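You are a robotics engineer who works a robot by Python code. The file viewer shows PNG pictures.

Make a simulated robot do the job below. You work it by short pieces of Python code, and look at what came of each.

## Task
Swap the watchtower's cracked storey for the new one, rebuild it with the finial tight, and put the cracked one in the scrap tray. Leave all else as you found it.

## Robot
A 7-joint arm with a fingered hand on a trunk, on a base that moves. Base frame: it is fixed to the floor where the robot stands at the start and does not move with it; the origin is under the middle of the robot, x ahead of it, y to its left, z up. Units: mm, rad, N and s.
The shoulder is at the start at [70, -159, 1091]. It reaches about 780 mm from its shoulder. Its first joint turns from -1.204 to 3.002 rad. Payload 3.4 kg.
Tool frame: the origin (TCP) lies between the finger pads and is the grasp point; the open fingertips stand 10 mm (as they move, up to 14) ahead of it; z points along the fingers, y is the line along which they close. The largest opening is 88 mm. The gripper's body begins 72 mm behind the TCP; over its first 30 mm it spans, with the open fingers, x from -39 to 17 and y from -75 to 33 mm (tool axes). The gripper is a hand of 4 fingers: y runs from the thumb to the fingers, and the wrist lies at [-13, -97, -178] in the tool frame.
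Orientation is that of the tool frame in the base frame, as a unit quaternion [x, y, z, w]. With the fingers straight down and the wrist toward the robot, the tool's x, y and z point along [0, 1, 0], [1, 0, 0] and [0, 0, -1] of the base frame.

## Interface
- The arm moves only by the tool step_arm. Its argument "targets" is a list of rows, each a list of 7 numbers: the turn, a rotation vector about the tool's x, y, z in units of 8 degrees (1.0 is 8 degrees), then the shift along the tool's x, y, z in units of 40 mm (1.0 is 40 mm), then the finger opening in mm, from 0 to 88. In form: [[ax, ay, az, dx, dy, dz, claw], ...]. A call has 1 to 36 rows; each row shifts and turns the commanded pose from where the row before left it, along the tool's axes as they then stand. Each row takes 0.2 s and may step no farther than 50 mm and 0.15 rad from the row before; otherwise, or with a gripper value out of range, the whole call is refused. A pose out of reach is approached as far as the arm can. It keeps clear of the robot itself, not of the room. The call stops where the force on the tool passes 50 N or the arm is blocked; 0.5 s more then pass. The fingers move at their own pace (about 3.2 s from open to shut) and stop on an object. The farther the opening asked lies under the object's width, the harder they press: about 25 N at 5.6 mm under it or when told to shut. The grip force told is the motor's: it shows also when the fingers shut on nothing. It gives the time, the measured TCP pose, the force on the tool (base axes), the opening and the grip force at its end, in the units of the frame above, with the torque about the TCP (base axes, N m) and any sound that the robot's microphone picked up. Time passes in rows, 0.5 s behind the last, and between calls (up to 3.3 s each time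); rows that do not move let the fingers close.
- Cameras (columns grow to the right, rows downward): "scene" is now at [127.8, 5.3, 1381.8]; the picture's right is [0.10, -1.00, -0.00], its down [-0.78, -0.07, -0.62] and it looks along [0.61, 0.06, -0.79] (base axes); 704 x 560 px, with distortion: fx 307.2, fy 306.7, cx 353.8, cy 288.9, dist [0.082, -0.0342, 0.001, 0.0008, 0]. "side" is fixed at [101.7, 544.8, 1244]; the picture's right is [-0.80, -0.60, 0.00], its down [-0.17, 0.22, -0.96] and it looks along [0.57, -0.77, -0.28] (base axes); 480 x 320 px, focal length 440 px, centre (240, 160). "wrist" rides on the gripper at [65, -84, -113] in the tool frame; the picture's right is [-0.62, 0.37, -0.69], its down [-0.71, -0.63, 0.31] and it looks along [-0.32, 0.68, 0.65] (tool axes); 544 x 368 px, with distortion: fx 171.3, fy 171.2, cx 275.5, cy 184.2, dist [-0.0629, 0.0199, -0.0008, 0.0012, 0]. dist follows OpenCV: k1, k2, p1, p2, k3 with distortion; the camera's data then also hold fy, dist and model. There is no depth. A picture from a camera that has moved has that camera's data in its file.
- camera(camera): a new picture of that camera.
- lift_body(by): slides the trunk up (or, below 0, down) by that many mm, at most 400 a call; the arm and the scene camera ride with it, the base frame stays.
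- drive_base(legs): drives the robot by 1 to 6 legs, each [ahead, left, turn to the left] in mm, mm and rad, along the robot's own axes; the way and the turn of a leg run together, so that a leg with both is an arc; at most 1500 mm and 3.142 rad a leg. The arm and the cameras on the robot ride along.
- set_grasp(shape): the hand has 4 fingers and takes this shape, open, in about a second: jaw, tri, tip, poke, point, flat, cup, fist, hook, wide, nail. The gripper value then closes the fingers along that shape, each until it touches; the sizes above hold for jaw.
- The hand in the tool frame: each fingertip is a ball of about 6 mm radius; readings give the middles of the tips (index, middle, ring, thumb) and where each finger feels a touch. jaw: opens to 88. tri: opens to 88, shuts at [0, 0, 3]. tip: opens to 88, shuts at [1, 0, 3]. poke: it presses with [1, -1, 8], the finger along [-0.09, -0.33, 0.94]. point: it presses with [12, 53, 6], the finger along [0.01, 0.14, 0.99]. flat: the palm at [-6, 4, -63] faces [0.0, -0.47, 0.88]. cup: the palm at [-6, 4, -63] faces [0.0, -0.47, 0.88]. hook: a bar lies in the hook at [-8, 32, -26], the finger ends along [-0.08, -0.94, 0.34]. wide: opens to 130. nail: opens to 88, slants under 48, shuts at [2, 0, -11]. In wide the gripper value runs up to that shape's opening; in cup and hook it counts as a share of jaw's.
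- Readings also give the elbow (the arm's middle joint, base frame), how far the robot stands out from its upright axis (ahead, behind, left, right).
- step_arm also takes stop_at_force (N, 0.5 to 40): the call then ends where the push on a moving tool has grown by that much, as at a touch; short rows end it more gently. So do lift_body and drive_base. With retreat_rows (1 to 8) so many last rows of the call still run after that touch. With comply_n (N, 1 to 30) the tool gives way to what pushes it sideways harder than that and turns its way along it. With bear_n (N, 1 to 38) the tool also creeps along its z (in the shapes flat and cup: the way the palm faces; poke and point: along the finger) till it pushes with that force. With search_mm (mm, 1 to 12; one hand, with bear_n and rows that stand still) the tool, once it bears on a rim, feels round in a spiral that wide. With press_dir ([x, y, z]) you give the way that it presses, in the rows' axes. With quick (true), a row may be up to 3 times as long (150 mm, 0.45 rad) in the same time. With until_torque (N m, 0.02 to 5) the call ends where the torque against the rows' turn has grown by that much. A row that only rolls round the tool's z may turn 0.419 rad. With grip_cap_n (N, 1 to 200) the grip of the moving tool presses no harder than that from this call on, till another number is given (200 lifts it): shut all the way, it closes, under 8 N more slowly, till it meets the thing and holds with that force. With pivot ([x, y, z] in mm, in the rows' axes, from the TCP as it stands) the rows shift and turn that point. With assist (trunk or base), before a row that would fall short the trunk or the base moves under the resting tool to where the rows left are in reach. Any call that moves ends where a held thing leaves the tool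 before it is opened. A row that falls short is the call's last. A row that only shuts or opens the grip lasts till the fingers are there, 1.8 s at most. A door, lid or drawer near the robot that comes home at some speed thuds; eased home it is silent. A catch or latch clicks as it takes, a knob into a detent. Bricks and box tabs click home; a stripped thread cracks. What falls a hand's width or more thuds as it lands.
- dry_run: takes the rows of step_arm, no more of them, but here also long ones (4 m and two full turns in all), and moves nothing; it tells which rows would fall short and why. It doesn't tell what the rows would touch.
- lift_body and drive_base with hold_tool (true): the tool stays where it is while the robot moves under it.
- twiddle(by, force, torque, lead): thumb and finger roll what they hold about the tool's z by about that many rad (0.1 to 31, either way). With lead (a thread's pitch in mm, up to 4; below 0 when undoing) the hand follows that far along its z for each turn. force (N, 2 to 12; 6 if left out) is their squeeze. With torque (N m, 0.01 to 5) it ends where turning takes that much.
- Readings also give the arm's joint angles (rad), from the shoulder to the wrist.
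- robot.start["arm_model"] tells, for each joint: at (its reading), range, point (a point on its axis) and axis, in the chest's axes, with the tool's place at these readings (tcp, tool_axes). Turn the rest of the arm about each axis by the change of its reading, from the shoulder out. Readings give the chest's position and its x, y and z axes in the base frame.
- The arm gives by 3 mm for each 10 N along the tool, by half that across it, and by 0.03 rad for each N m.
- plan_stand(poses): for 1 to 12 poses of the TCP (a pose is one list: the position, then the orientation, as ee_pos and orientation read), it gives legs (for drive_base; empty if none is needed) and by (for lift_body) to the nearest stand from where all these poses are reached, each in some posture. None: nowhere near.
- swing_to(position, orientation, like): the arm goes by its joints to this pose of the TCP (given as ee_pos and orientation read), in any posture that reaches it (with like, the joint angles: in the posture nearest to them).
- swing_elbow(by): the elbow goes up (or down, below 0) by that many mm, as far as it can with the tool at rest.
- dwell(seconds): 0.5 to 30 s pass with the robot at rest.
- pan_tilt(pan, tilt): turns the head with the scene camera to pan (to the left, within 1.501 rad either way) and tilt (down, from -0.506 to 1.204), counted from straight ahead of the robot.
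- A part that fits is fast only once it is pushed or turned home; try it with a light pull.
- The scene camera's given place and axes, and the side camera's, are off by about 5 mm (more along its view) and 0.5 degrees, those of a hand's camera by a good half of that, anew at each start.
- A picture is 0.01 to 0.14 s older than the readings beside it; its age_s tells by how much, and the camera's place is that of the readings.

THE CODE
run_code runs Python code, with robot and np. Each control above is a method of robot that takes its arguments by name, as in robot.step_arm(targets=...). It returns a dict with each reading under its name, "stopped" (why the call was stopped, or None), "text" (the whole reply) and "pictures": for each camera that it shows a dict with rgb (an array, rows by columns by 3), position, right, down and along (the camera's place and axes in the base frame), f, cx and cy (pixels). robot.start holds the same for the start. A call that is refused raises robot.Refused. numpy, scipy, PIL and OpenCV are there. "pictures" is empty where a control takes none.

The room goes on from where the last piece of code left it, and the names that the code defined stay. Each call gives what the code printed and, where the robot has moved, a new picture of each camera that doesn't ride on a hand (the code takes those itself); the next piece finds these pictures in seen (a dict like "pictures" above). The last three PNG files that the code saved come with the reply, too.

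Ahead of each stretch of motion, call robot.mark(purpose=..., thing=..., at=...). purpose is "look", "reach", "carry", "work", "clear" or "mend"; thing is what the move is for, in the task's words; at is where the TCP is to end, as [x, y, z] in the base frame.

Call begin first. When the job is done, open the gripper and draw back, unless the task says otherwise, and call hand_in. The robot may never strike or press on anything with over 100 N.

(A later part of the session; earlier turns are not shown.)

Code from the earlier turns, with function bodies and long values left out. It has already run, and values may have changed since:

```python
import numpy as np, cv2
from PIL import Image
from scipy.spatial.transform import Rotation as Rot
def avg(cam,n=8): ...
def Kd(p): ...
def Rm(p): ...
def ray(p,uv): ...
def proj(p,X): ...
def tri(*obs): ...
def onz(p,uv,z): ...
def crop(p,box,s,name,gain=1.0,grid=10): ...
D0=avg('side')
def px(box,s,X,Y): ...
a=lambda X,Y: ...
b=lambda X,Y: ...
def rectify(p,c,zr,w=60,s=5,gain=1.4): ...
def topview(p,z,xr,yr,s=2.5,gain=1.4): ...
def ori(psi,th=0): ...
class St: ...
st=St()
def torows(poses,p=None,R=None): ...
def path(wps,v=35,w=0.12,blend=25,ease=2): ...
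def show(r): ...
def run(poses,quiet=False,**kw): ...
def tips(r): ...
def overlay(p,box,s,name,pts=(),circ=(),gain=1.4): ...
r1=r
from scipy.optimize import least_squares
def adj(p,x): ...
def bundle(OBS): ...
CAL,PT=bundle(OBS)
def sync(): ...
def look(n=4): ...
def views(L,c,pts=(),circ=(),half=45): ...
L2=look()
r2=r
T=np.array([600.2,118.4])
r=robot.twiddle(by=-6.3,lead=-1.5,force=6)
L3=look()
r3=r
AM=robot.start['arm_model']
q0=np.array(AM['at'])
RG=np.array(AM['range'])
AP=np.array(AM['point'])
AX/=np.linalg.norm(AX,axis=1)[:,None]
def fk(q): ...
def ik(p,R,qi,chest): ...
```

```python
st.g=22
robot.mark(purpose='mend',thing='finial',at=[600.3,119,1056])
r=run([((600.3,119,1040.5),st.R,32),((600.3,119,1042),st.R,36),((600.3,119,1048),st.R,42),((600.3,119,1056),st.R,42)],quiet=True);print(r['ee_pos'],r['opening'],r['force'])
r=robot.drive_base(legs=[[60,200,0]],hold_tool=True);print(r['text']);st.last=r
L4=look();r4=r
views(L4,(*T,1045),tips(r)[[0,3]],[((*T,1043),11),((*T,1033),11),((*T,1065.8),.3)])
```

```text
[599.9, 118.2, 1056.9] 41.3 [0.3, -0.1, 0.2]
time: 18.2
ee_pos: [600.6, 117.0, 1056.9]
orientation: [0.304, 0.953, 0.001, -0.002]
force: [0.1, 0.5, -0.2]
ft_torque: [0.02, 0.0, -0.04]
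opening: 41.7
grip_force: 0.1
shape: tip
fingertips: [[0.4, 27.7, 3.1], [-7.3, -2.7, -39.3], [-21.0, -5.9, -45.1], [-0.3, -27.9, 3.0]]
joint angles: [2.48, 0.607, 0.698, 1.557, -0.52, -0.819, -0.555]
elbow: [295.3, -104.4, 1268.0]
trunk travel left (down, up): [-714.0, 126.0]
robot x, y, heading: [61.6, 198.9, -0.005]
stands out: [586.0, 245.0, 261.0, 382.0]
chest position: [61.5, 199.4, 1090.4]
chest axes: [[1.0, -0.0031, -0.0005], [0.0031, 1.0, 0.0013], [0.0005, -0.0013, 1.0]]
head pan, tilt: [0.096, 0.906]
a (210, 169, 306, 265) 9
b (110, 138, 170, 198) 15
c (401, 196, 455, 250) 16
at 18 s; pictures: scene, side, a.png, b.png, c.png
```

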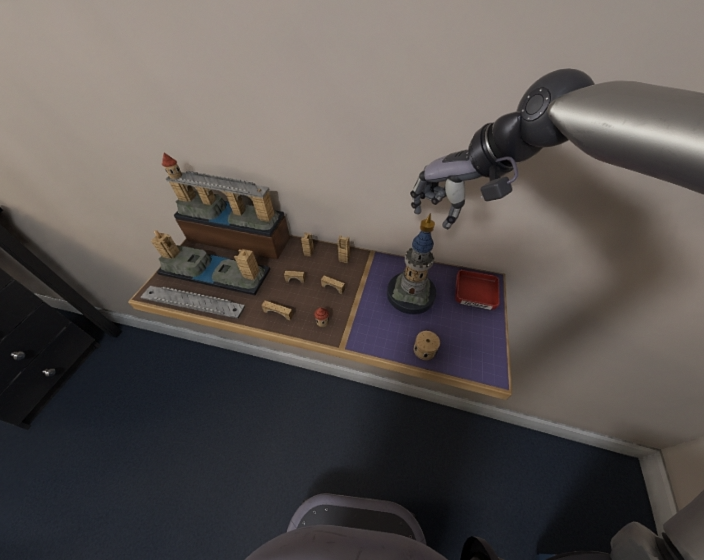

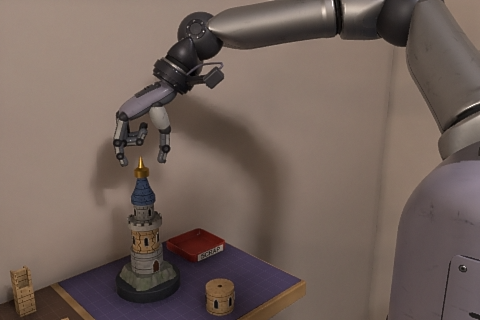

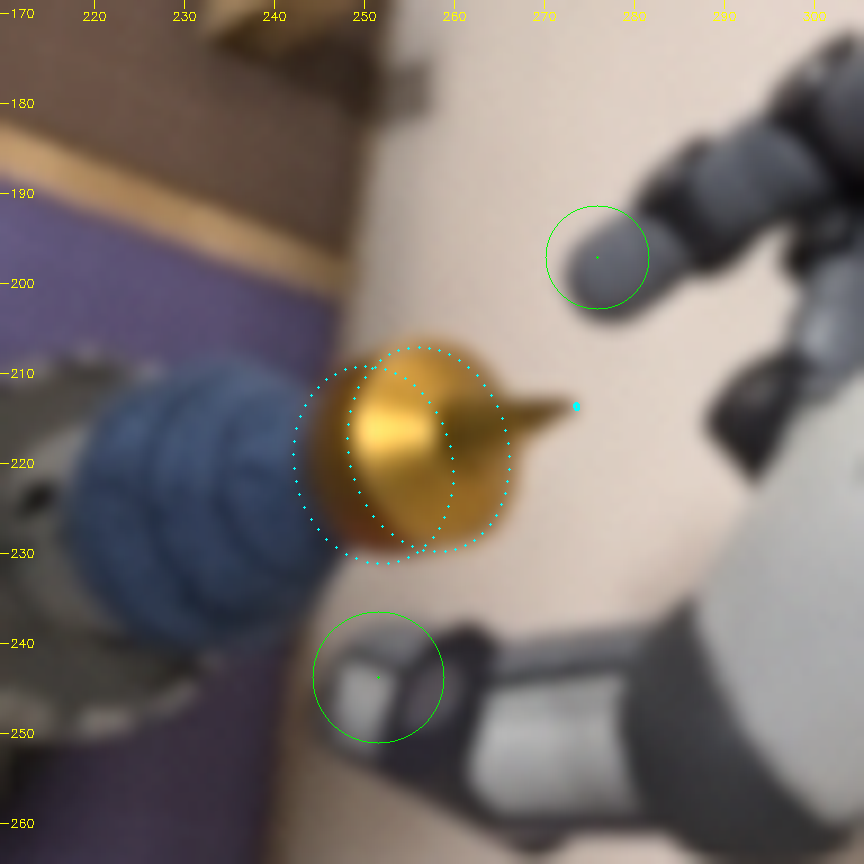

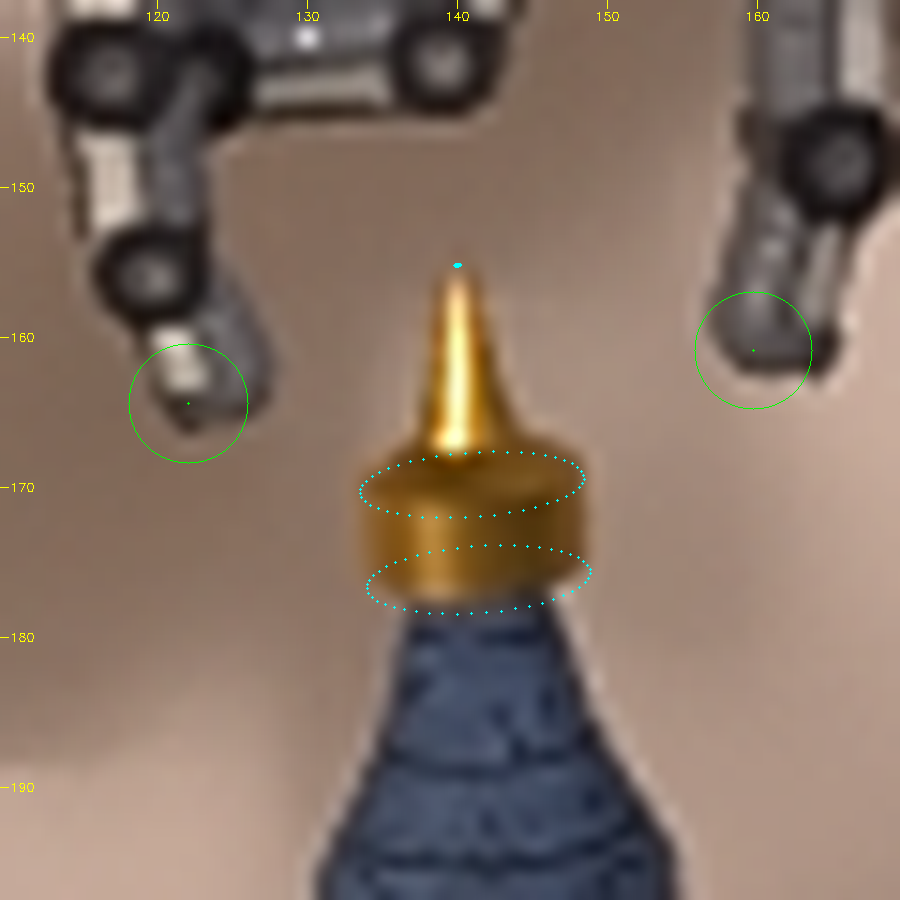

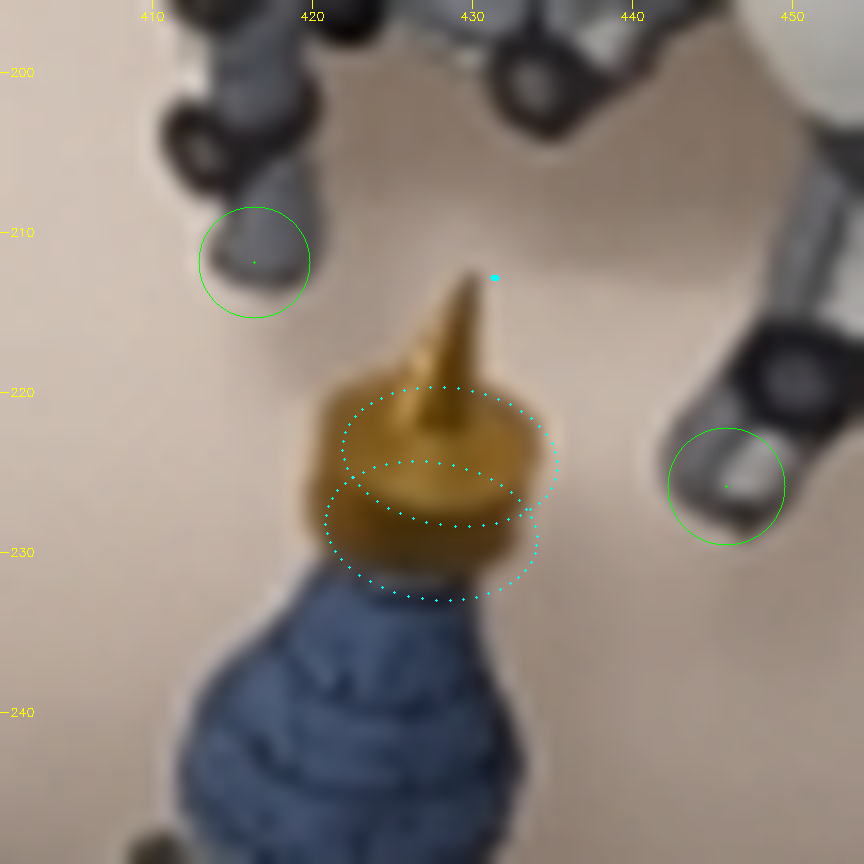

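```python
for L,r_ in((L2,r2),(L3,r3),(L4,r4)):
    R_=Rot.from_quat(r_['orientation']);print(R_.inv().apply(L[0]['position']-np.array(r_['ee_pos'])),R_.inv().apply(L[0]['along'])*100,R_.inv().apply(L[0]['right'])*100)
st.p=np.array(r4['ee_pos']);st.R=Rot.from_quat(r4['orientation'])
robot.mark(purpose='reach',thing='finial',at=[600.5,118.8,1040])
r=run(path([((600.5,118.8,1050),ori(-20),38),((600.5,118.8,1040),ori(-35),29)],v=5,w=.145,ease=1))
L5=look();r5=r
views(L5,(*T,1045),tips(r)[[0,3]],[((*T,1043),11),((*T,1034),11),((*T,1065.8),.3)])
```

```text
[  67.15  -82.89 -116.06] [-32.14  68.46  65.43] [-61.98  37.03 -69.19]
[  66.85  -84.36 -115.91] [-32.55  68.25  65.43] [-62.07  36.78 -69.24]
[  67.28  -85.   -116.13] [-32.35  68.46  65.32] [-61.97  36.85 -69.3 ]
  stopped None
  time 21.2
  ee_pos [599.6, 118.5, 1040.1]
  orientation [0.887, 0.462, 0.0, 0.0]
  force [-0.7, -0.1, -0.6]
  ft_torque [-0.01, 0.0, -0.01]
  opening 30.5
  grip_force 0.2
  shape tip
  fingertips [[0.8, 20.9, 3.0], [-7.3, -2.7, -39.3], [-21.0, -5.9, -45.1], [0.3, -21.3, 1.9]]
  joint angles [2.81, -0.311, 0.136, 1.7, -0.403, -0.672, 1.164]
  elbow [242.7, 131.6, 1330.4]
  joints allow a turn about the tool's z of [0.0, -2.967]
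  chest position [61.8, 199.6, 1093.1]
  cmd [ 600.5  118.8 1040. ] err [-0.9 -0.3  0.1] roterr deg [ 0.    0.   -0.03]
a (217, 164, 321, 268) 8
b (110, 138, 170, 198) 15
c (402, 196, 456, 250) 16
at 21 s; pictures: scene, side, a.png, b.png, c.png
```

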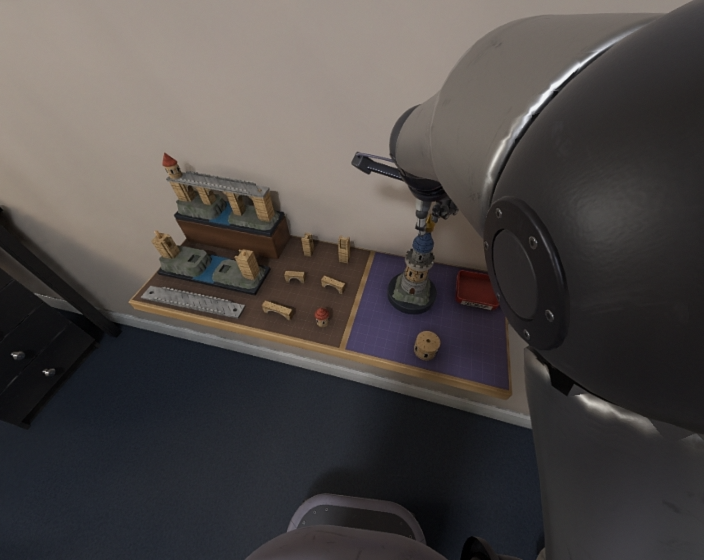

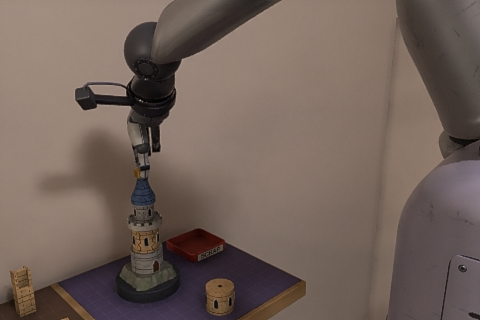

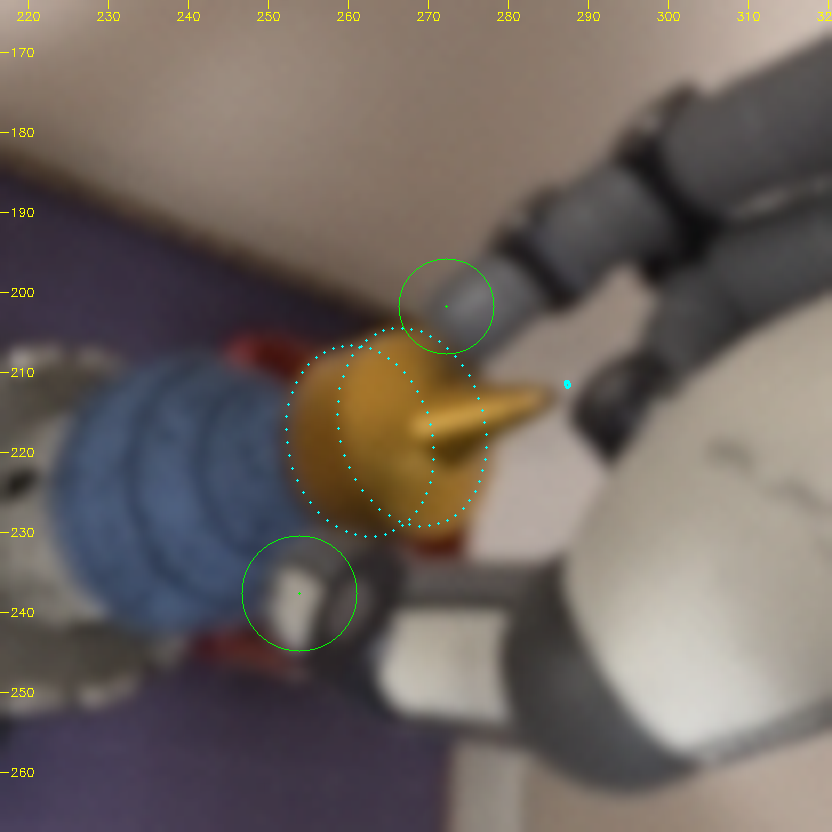

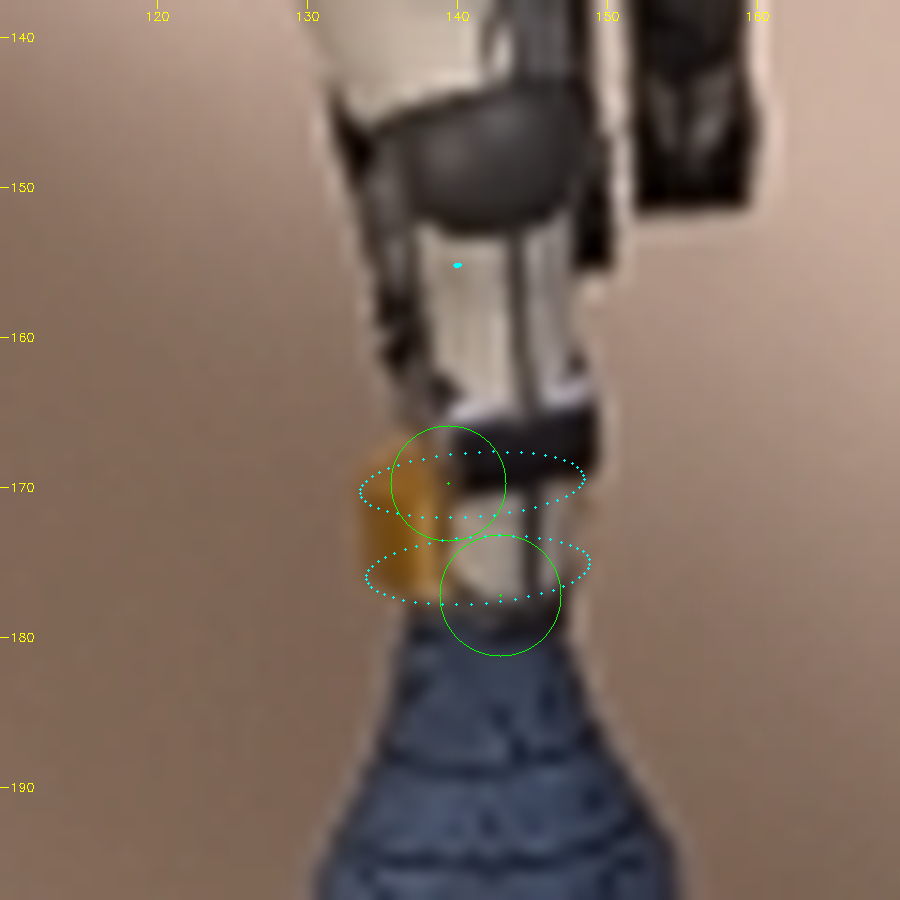

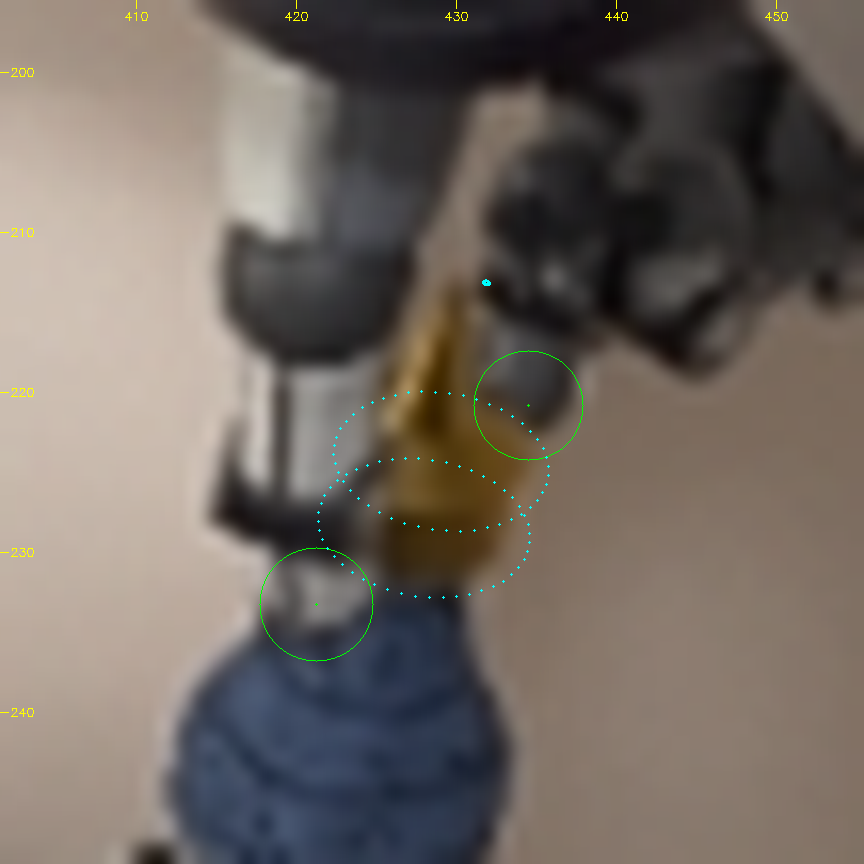

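```python
robot.mark(purpose='work',thing='finial',at=[600.5,118.8,1043])
r=robot.twiddle(by=-2.15,lead=-1.5,force=6);print(r['text']);st.last=r
L6=look();r6=r
views(L6,(*T,1045),tips(r)[[0,3]],[((*T,1043),11),((*T,1034),11),((*T,1065.8),.3)])
```

```text
time: 36.3
ee_pos: [601.2, 119.0, 1042.3]
orientation: [0.022, 1.0, 0.0, -0.001]
force: [-0.7, 0.3, 0.7]
mean force: [0.21, 0.16, -0.43]
ft_torque: [0.02, 0.03, 0.03]
opening: 28.4
grip_force: 0.1
shape: tip
fingertips: [[0.3, 21.4, 4.0], [-8.6, -2.4, -39.9], [-21.3, -5.9, -47.3], [-1.2, -20.6, 2.4]]
joint angles: [2.009, 0.66, 1.276, 1.267, -0.702, -1.295, -1.012]
elbow: [347.3, -109.3, 1187.3]
trunk travel left (down, up): [-715.0, 125.0]
robot x, y, heading: [61.7, 198.8, -0.005]
stands out: [598.0, 245.0, 261.0, 382.0]
chest position: [62.9, 199.2, 1092.6]
chest axes: [[1.0, -0.0031, -0.0009], [0.0031, 1.0, 0.0012], [0.0009, -0.0012, 1.0]]
head pan, tilt: [0.096, 0.906]
fingers rolled: -2.147
strokes: 2
a (218, 167, 320, 269) 8
b (110, 138, 170, 198) 15
c (401, 196, 455, 250) 16
at 36 s; pictures: scene, side, a.png, b.png, c.png
```

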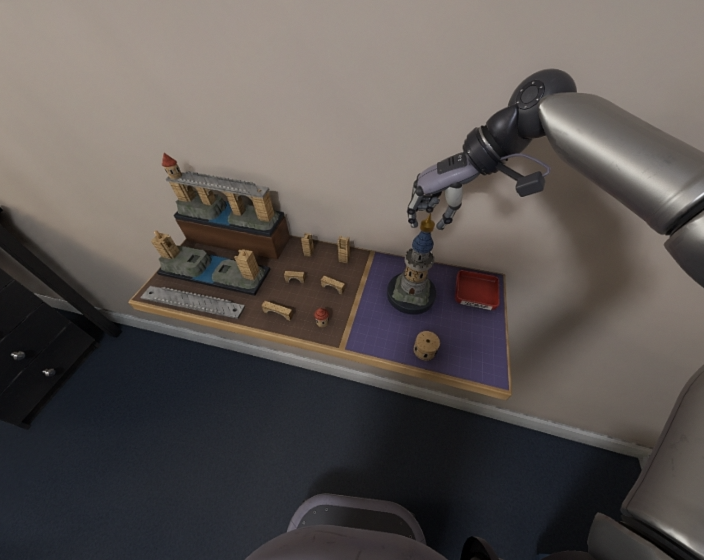

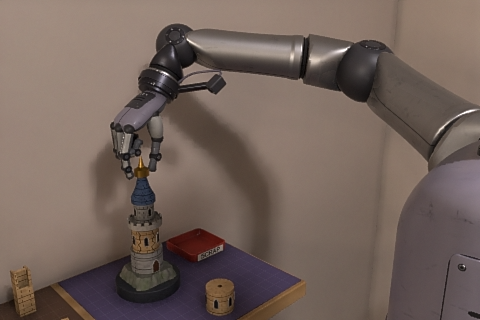

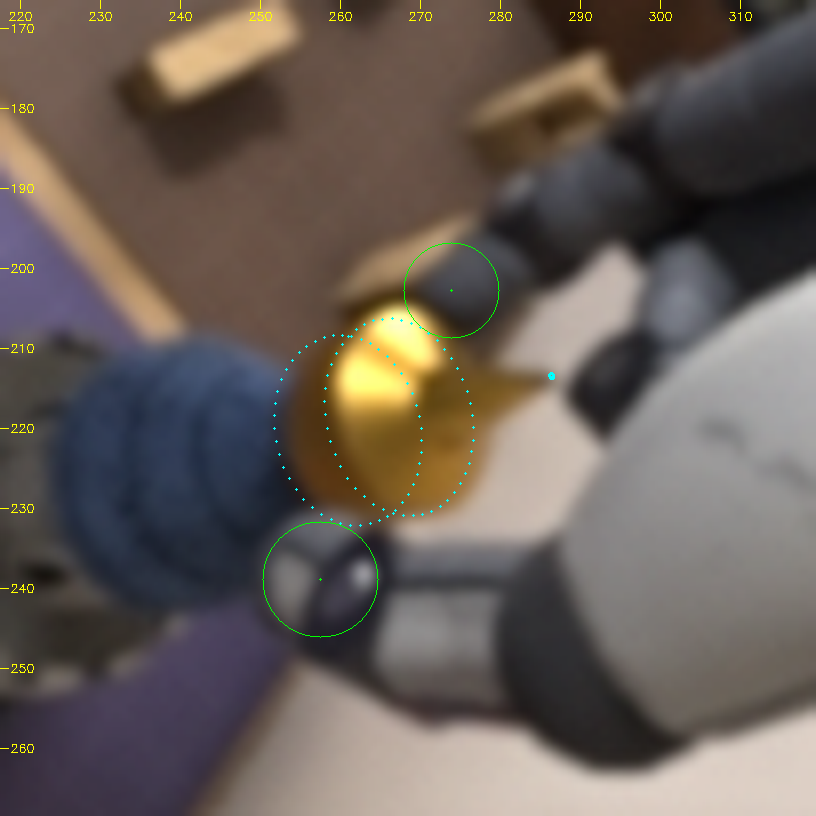

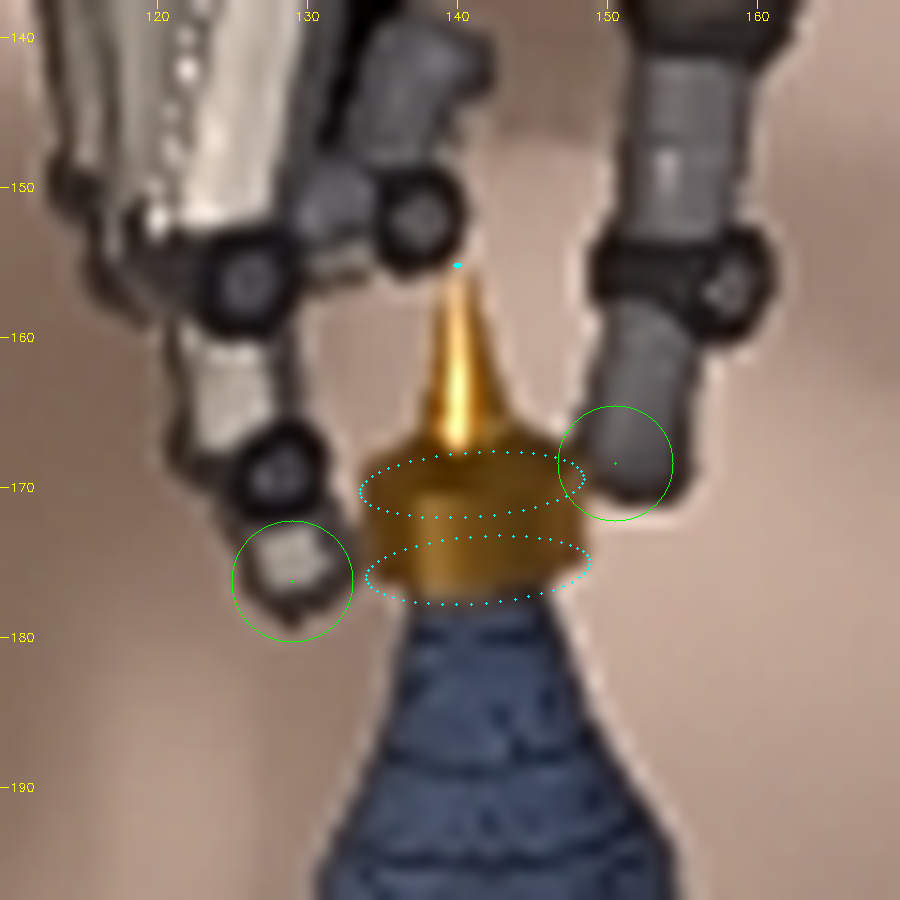

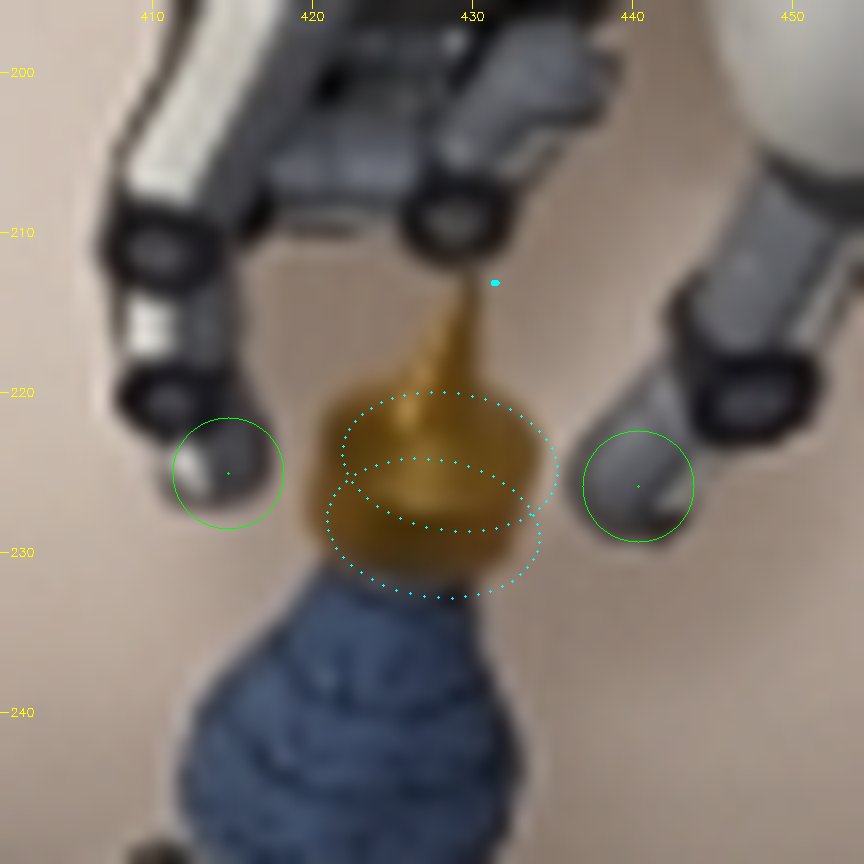

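```python
def gold(p,box=(128,140,156,184)):
    a_=p['rgb'][box[1]:box[3],box[0]:box[2]].astype(float)
    s=(a_[...,0]-a_[...,2])/(a_[...,0]+a_[...,2]+1)
    return s
for nm,p in(('D0',D0),('L2',L2[1]),('L3',L3[1]),('L4',L4[1]),('L6',L6[1])):
    a_=p['rgb'].astype(float)
    print(nm,'R',a_[173:181,138:145,0].mean(1).round(0),'sat',gold(p)[33:41,10:17].mean(1))
def strip(ps,box,s,name,gain=1.5):
    ims=[]
    for p in ps:
        crop(p,box,s,'t.jpg',gain);ims.append(np.array(Image.open('t.jpg')))
    Image.fromarray(np.hstack(ims)).save(name)
strip([D0,L4[1],L6[1]],(118,148,172,280),7,'a.png')
```

```text
D0 R [ 99. 100. 100.  99.  94.  60.  55.  38.] sat [ 0.62  0.61  0.6   0.52  0.32  0.11 -0.1  -0.23]
L2 R [ 98. 100.  99.  99.  93.  59.  53.  37.] sat [ 0.61  0.61  0.6   0.53  0.32  0.12 -0.1  -0.23]
L3 R [ 98. 100. 100.  98.  93.  64.  52.  35.] sat [ 0.61  0.61  0.6   0.52  0.31  0.1  -0.11 -0.24]
L4 R [90. 91. 91. 90. 85. 59. 48. 33.] sat [ 0.62  0.62  0.61  0.53  0.31  0.1  -0.1  -0.23]
L6 R [83. 83. 84. 83. 72. 52. 46. 30.] sat [ 0.63  0.63  0.61  0.49  0.29  0.04 -0.13 -0.24]
at 36 s; pictures: a.png
```

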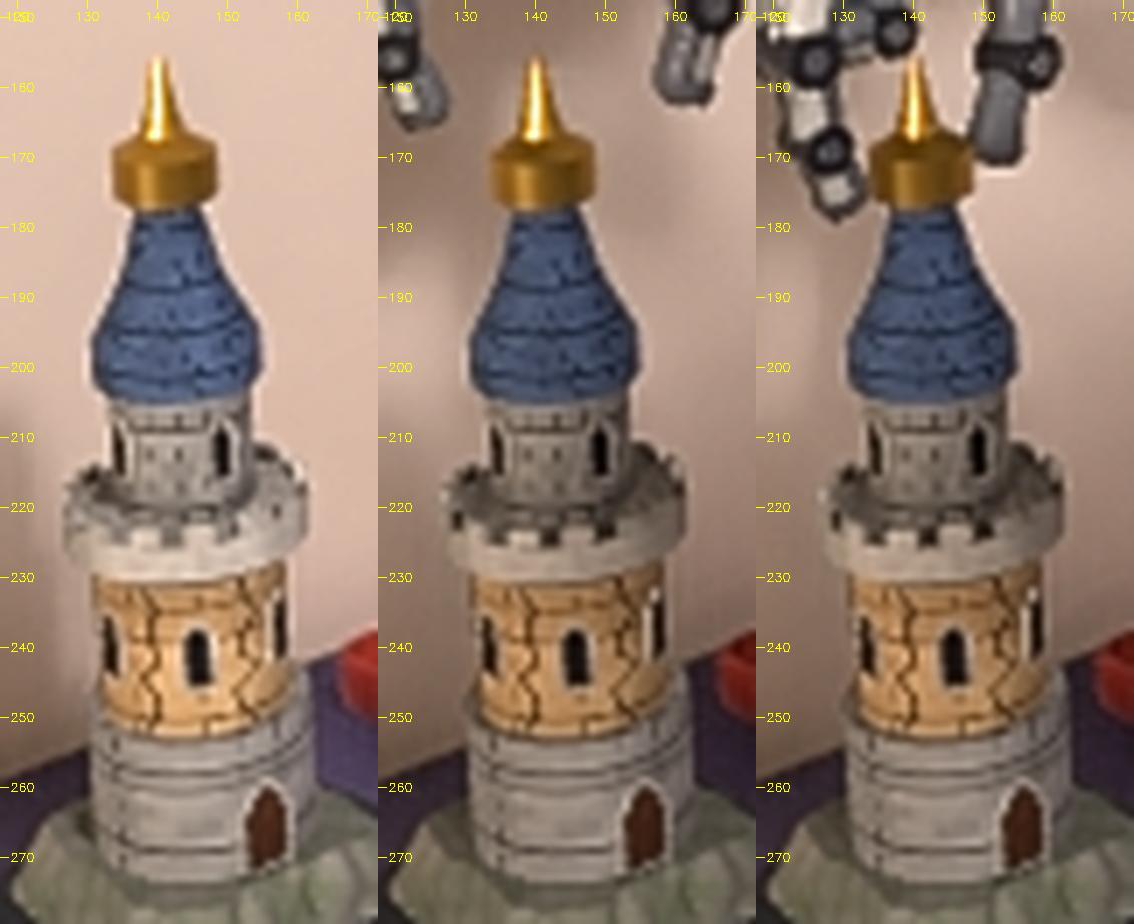

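```python
U=np.radians(8)
def roll(total,n,claw,dz=0):
    k=np.arange(n);sp=np.minimum(1,np.minimum(k+1,n-k)/2.);sp/=sp.sum()
    return [[0,0,float(total*s/U),0,0,float(dz*s/40),claw] for s in sp]
def still(claw,n=1,dz=0): return [[0,0,0,0,0,dz/40,claw] for _ in range(n)]
def psi_of(r):
    y=Rot.from_quat(r['orientation']).apply([0,1,0]);return np.degrees(np.arctan2(y[1],y[0]))
def brief(r):
    st.last=r
    print(r['time'],r['ee_pos'],'psi %.1f'%psi_of(r),'F',r.get('mean force',r['force']),'Tq',r['ft_torque'],'open',r['opening'],r['grip_force'],r.get('touch'),r['stopped'],{k:r[k] for k in r if 'sound' in k or 'hear' in k})
rows=roll(2.1,8,30)+still(13)+roll(-2.1,11,13,dz=-.35)+still(13,1,-1.0)+still(13,3)
r=robot.step_arm(targets=rows,grip_cap_n=8);brief(r);print(r['text'])
turned=2.67+2.1
L7=look()
views(L7,(*T,1045),tips(r)[[0,3]],[((*T,1043),11),((*T,1034),11),((*T,1065.8),.3)])
```

```text
42.6 [599.9, 120.1, 1042.5] psi 87.6 F [-1.33, 0.8, -1.91] Tq [-0.02, 0.0, 0.01] open 17.6 7.5 [[-0.2, 10.1, 3.2], None, None, [1.4, -12.3, 3.4]] None {}
time: 42.6
ee_pos: [599.9, 120.1, 1042.5]
orientation: [0.021, 1.0, 0.001, -0.002]
force: [-1.3, -0.1, -2.1]
mean force: [-1.33, 0.8, -1.91]
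ft_torque: [-0.02, 0.0, 0.01]
opening: 17.6
grip_force: 7.5
shape: tip
fingertips: [[-0.1, 13.9, 3.1], [-7.0, -2.3, -49.8], [-20.6, -4.3, -54.9], [-0.4, -17.2, 3.4]]
touch: [[-0.2, 10.1, 3.2], -, -, [1.4, -12.3, 3.4]]
joint angles: [2.009, 0.658, 1.276, 1.265, -0.696, -1.297, -1.014]
elbow: [350.1, -109.4, 1185.9]
joints allow a turn about the tool's z of: [3.665, -0.873]
trunk travel left (down, up): [-715.0, 125.0]
robot x, y, heading: [61.7, 198.7, -0.005]
stands out: [598.0, 245.0, 261.0, 381.0]
chest position: [62.7, 199.3, 1093.1]
chest axes: [[1.0, -0.0031, -0.0007], [0.0031, 1.0, 0.0011], [0.0007, -0.0011, 1.0]]
head pan, tilt: [0.096, 0.906]
a (215, 167, 319, 271) 8
b (110, 138, 170, 198) 15
c (401, 196, 455, 250) 16
at 43 s; pictures: scene, side, a.png, b.png, c.png
```

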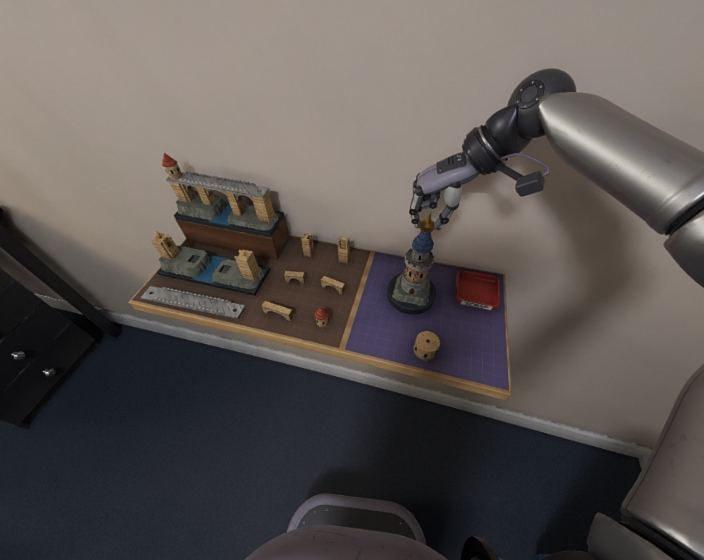

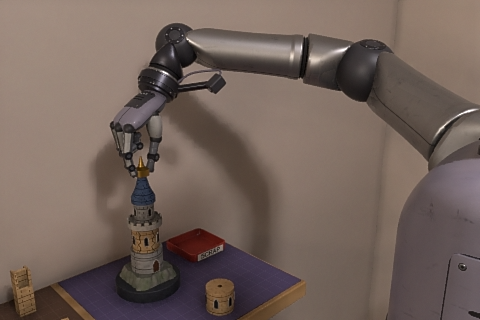

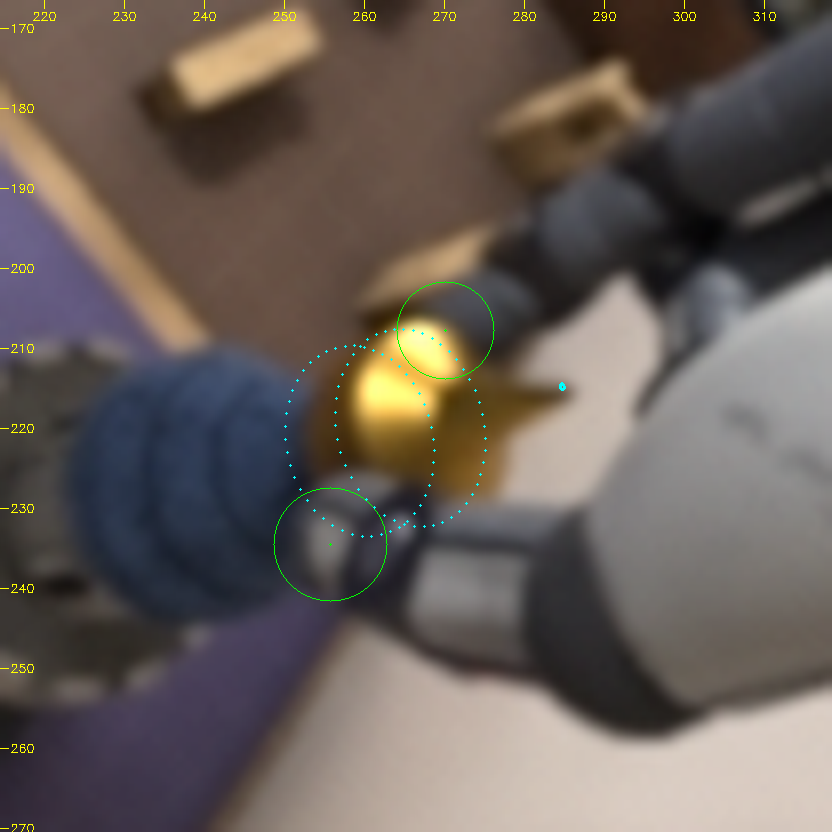

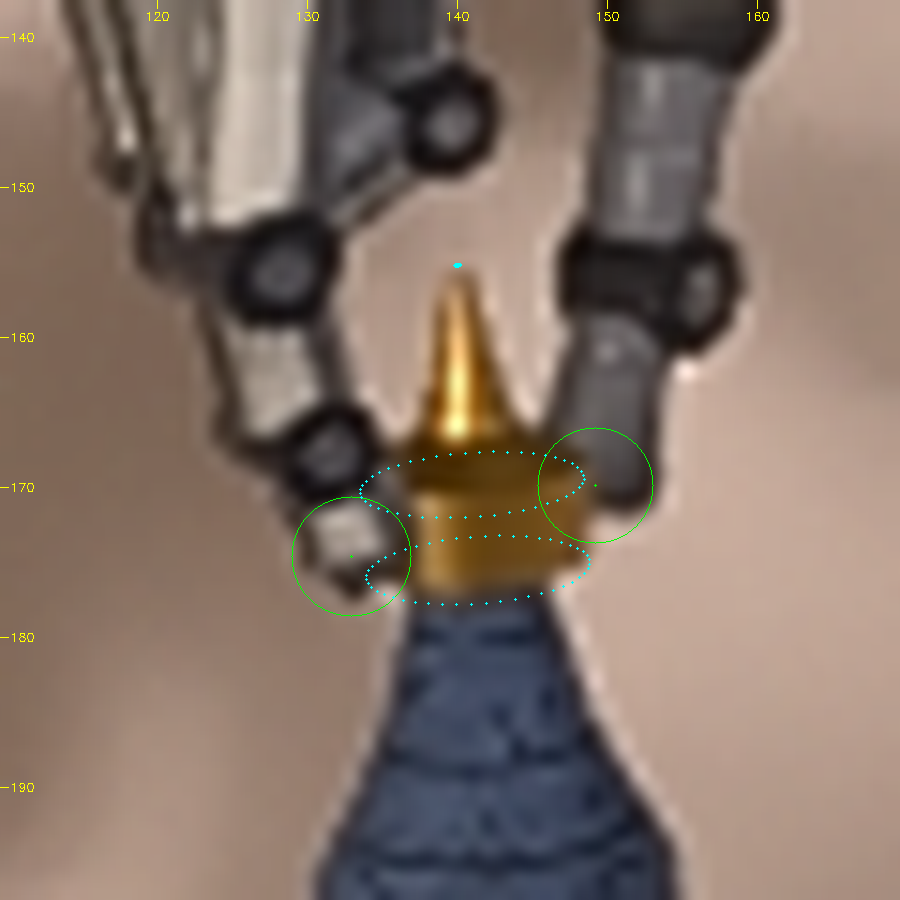

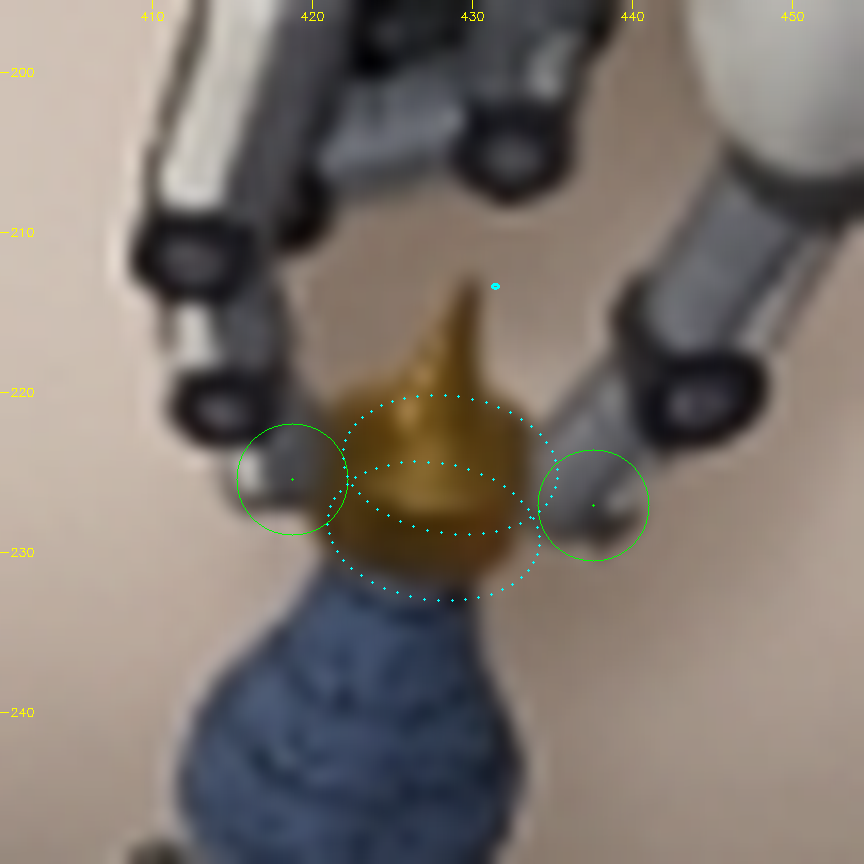

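```python
OFF=np.array([67.1,-84.3,-116.])
def tcp_est(r,w=None):
    w=adj(robot.camera(camera='wrist')['pictures']['wrist'],CAL['W']) if w is None else w
    e=w['position']-Rot.from_quat(r['orientation']).apply(OFF)
    return (e+np.array(r['ee_pos']))/2,e
print(tcp_est(r3,L3[0]),tcp_est(r5,L5[0]),tcp_est(r6,L6[0]),tcp_est(r,L7[0]))
TC=np.array([600.5,119.0])
def unscrew(r,dz=.35):
    e,_=tcp_est(r);d=Rot.from_quat(r['orientation']).inv().apply(np.r_[(TC-e[:2])*.6,0])
    rows=[[0,0,0,float(d[0]/40),float(d[1]/40),1.2/40,30]]+roll(2.1,8,30)+still(13)+roll(-2.1,11,13,dz=-dz)+still(13,1,-1.2)+still(13,3)
    r=robot.step_arm(targets=rows);brief(r);return r
for i in range(3):
    r=unscrew(r);turned+=2.1;print('   turned',turned,tcp_est(r))
    p=avg('side',4);print('   sat',gold(p)[30:41,10:17].mean(1))
    if r['stopped'] or r['mean force'][2]>-1.2:break
L8=look()
views(L8,(*T,1045),tips(r)[[0,3]],[((*T,1043),11),((*T,1034),11),((*T,1065.8),.3)])
```

```text
(array([ 600.49,  120.51, 1039.95]), array([ 600.57,  120.41, 1039.9 ])) (array([ 599.9 ,  117.51, 1039.63]), array([ 600.21,  116.51, 1039.16])) (array([ 600.81,  119.7 , 1041.71]), array([ 600.43,  120.4 , 1041.13])) (array([ 600.42,  120.78, 1042.28]), array([ 600.94,  121.46, 1042.06]))
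49.0 [601.1, 118.5, 1042.4] psi 87.6 F [-0.12, 1.75, -1.08] Tq [0.0, -0.02, -0.02] open 18.5 4.0 [[0.6, 11.4, 3.8], None, None, [0.3, -11.8, 1.6]] None {}
   turned 6.869999999999999 (array([ 600.92,  119.51, 1042.45]), array([ 600.73,  120.53, 1042.49]))
   sat [ 0.74  0.58  0.61  0.62  0.61  0.56  0.38  0.21 -0.06 -0.15 -0.24]
a (216, 167, 318, 269) 8
b (110, 138, 170, 198) 15
c (402, 196, 456, 250) 16
at 49 s; pictures: scene, side, a.png, b.png, c.png
```

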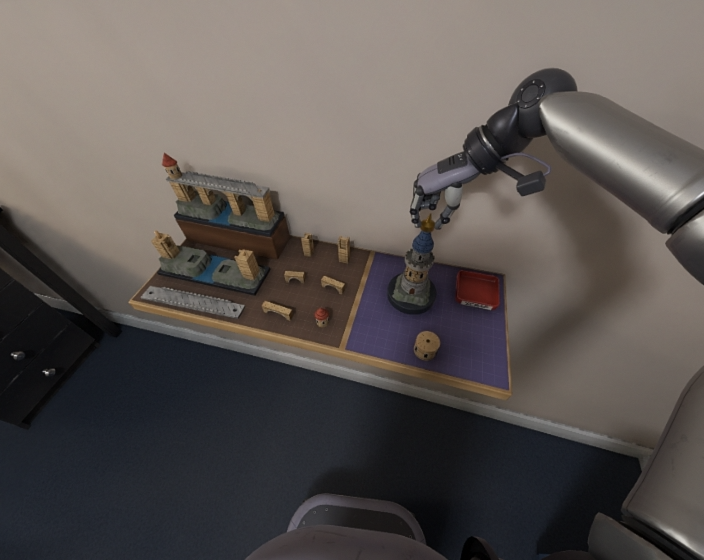

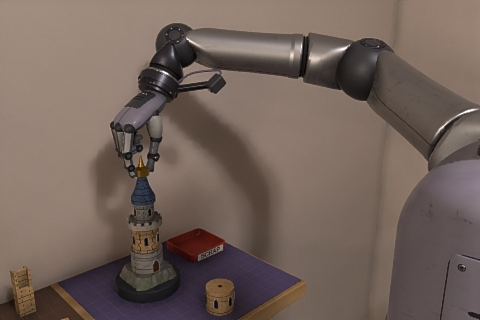

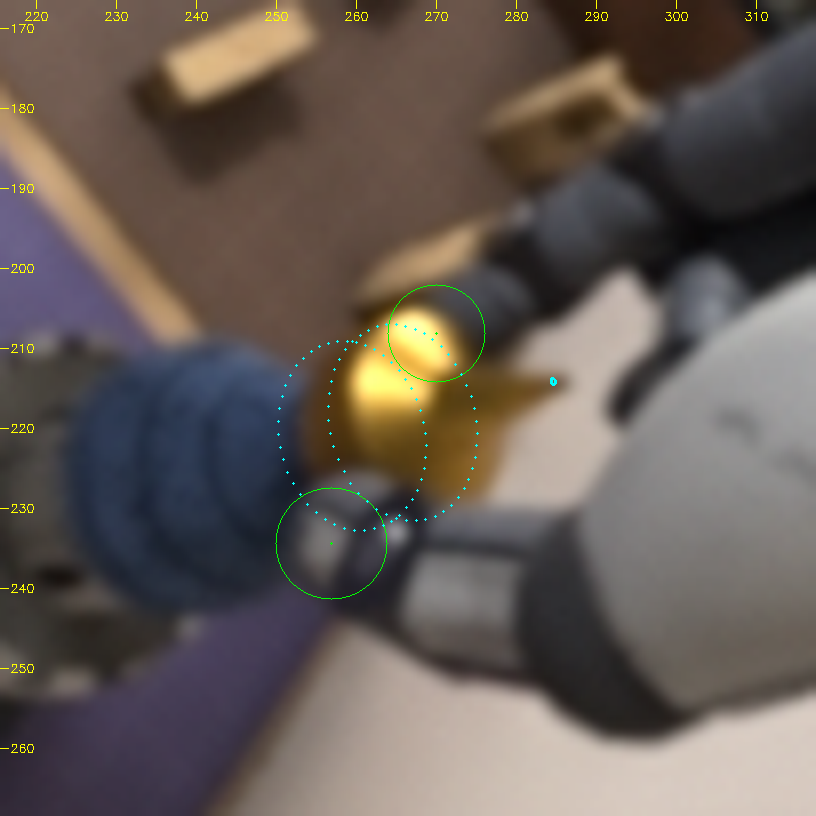

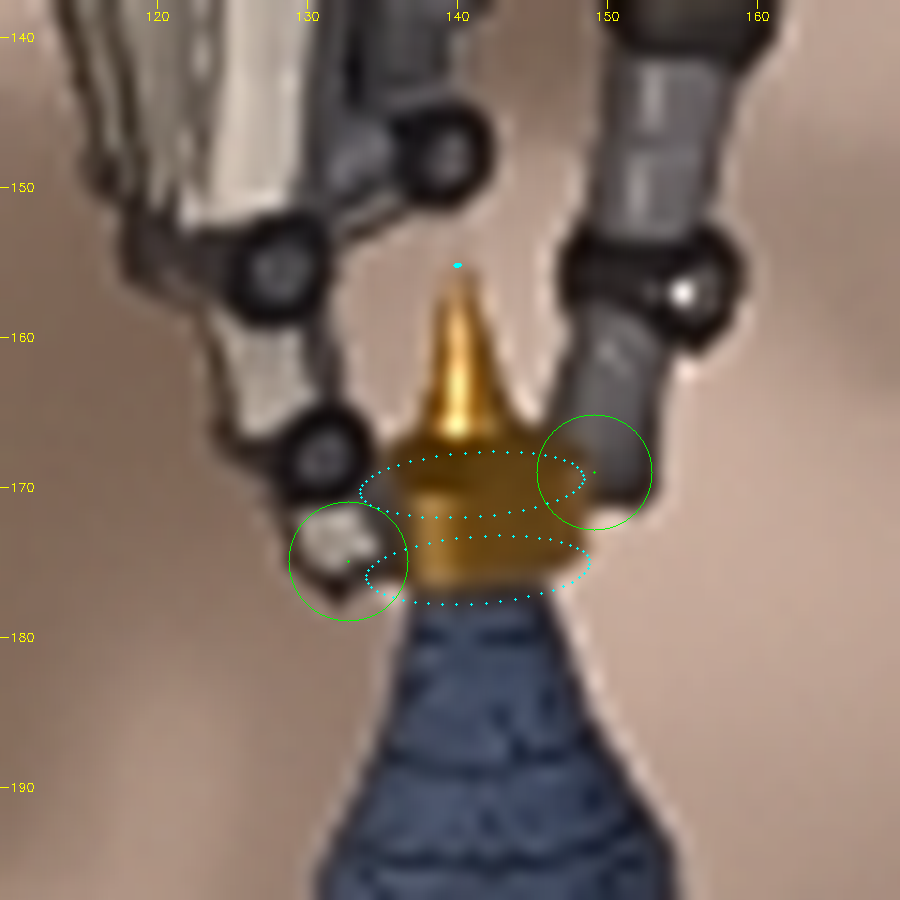

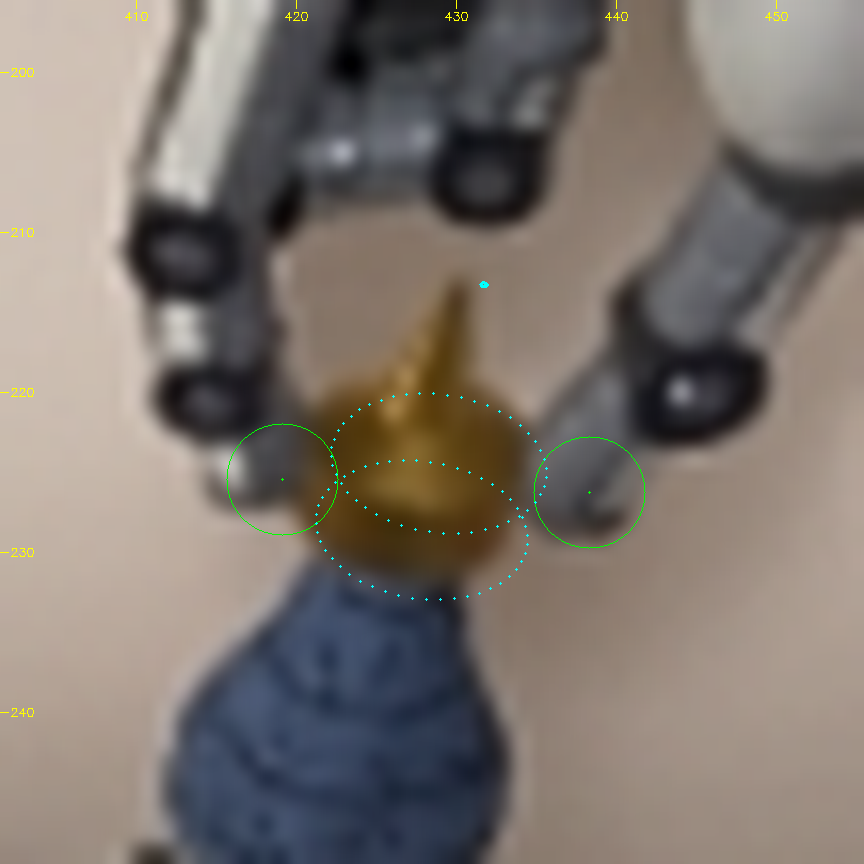

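```python
def rise(p=None):
    p=avg('side',5) if p is None else p
    s=gold(p)[:,10:17].mean(1)
    for i in range(40,10,-1):
        if s[i]>.42 and s[i-1]>.42: break
    e=i+(s[i]-.42)/(s[i]-s[i+1])
    return (36.5-e)*1.62
print(rise(D0),rise(L6[1]),rise(L7[1]),rise(L8[1]))
for i in range(4):
    r=unscrew(r);turned+=2.1;h=rise();print('   turned',turned,'expected',turned/6.283,'rise',h,tcp_est(r))
    if r['stopped'] or h-turned/6.283>.55 or r['mean force'][2]>-.8:break
L8=look()
views(L8,(*T,1045),tips(r)[[0,3]],[((*T,1043),11),((*T,1034),11),((*T,1065.8),.3)])
```

```text
-0.006766792017924246 0.22203242438938034 0.7788332237583316 1.1633138699808867
55.1 [601.6, 120.0, 1041.9] psi 87.8 F [-1.29, 1.36, -1.97] Tq [-0.03, -0.04, 0.0] open 20.5 7.9 [[0.0, 10.3, 3.0], None, None, [1.1, -10.9, 1.8]] None {}
   turned 8.969999999999999 expected 1.4276619449307653 rise 1.285570280128231 (array([ 601.28,  120.08, 1042.3 ]), array([ 600.97,  120.16, 1042.69]))
61.2 [601.1, 119.5, 1041.7] psi 87.7 F [2.52, 0.44, -1.46] Tq [-0.01, -0.01, 0.0] open 20.4 8.2 [[1.2, 11.8, 2.9], None, None, [1.3, -11.2, 1.4]] None {}
   turned 11.069999999999999 expected 1.7618971828744228 rise 0.9699789058467159 (array([ 601.03,  119.33, 1041.23]), array([ 600.95,  119.15, 1040.76]))
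67.5 [601.3, 119.7, 1041.7] psi 87.8 F [2.55, 1.6, 0.91] Tq [-0.02, 0.01, 0.0] open 17.9 8.0 [[0.2, 12.2, 3.9], None, None, [0.0, -11.2, 1.7]] None {}
   turned 13.169999999999998 expected 2.0961324208180803 rise 1.2832940606760799 (array([ 601.83,  119.71, 1042.05]), array([ 602.37,  119.72, 1042.4 ]))
a (215, 165, 317, 267) 8
b (110, 138, 170, 198) 15
c (402, 196, 456, 250) 16
at 68 s; pictures: scene, side, a.png, b.png, c.png
```

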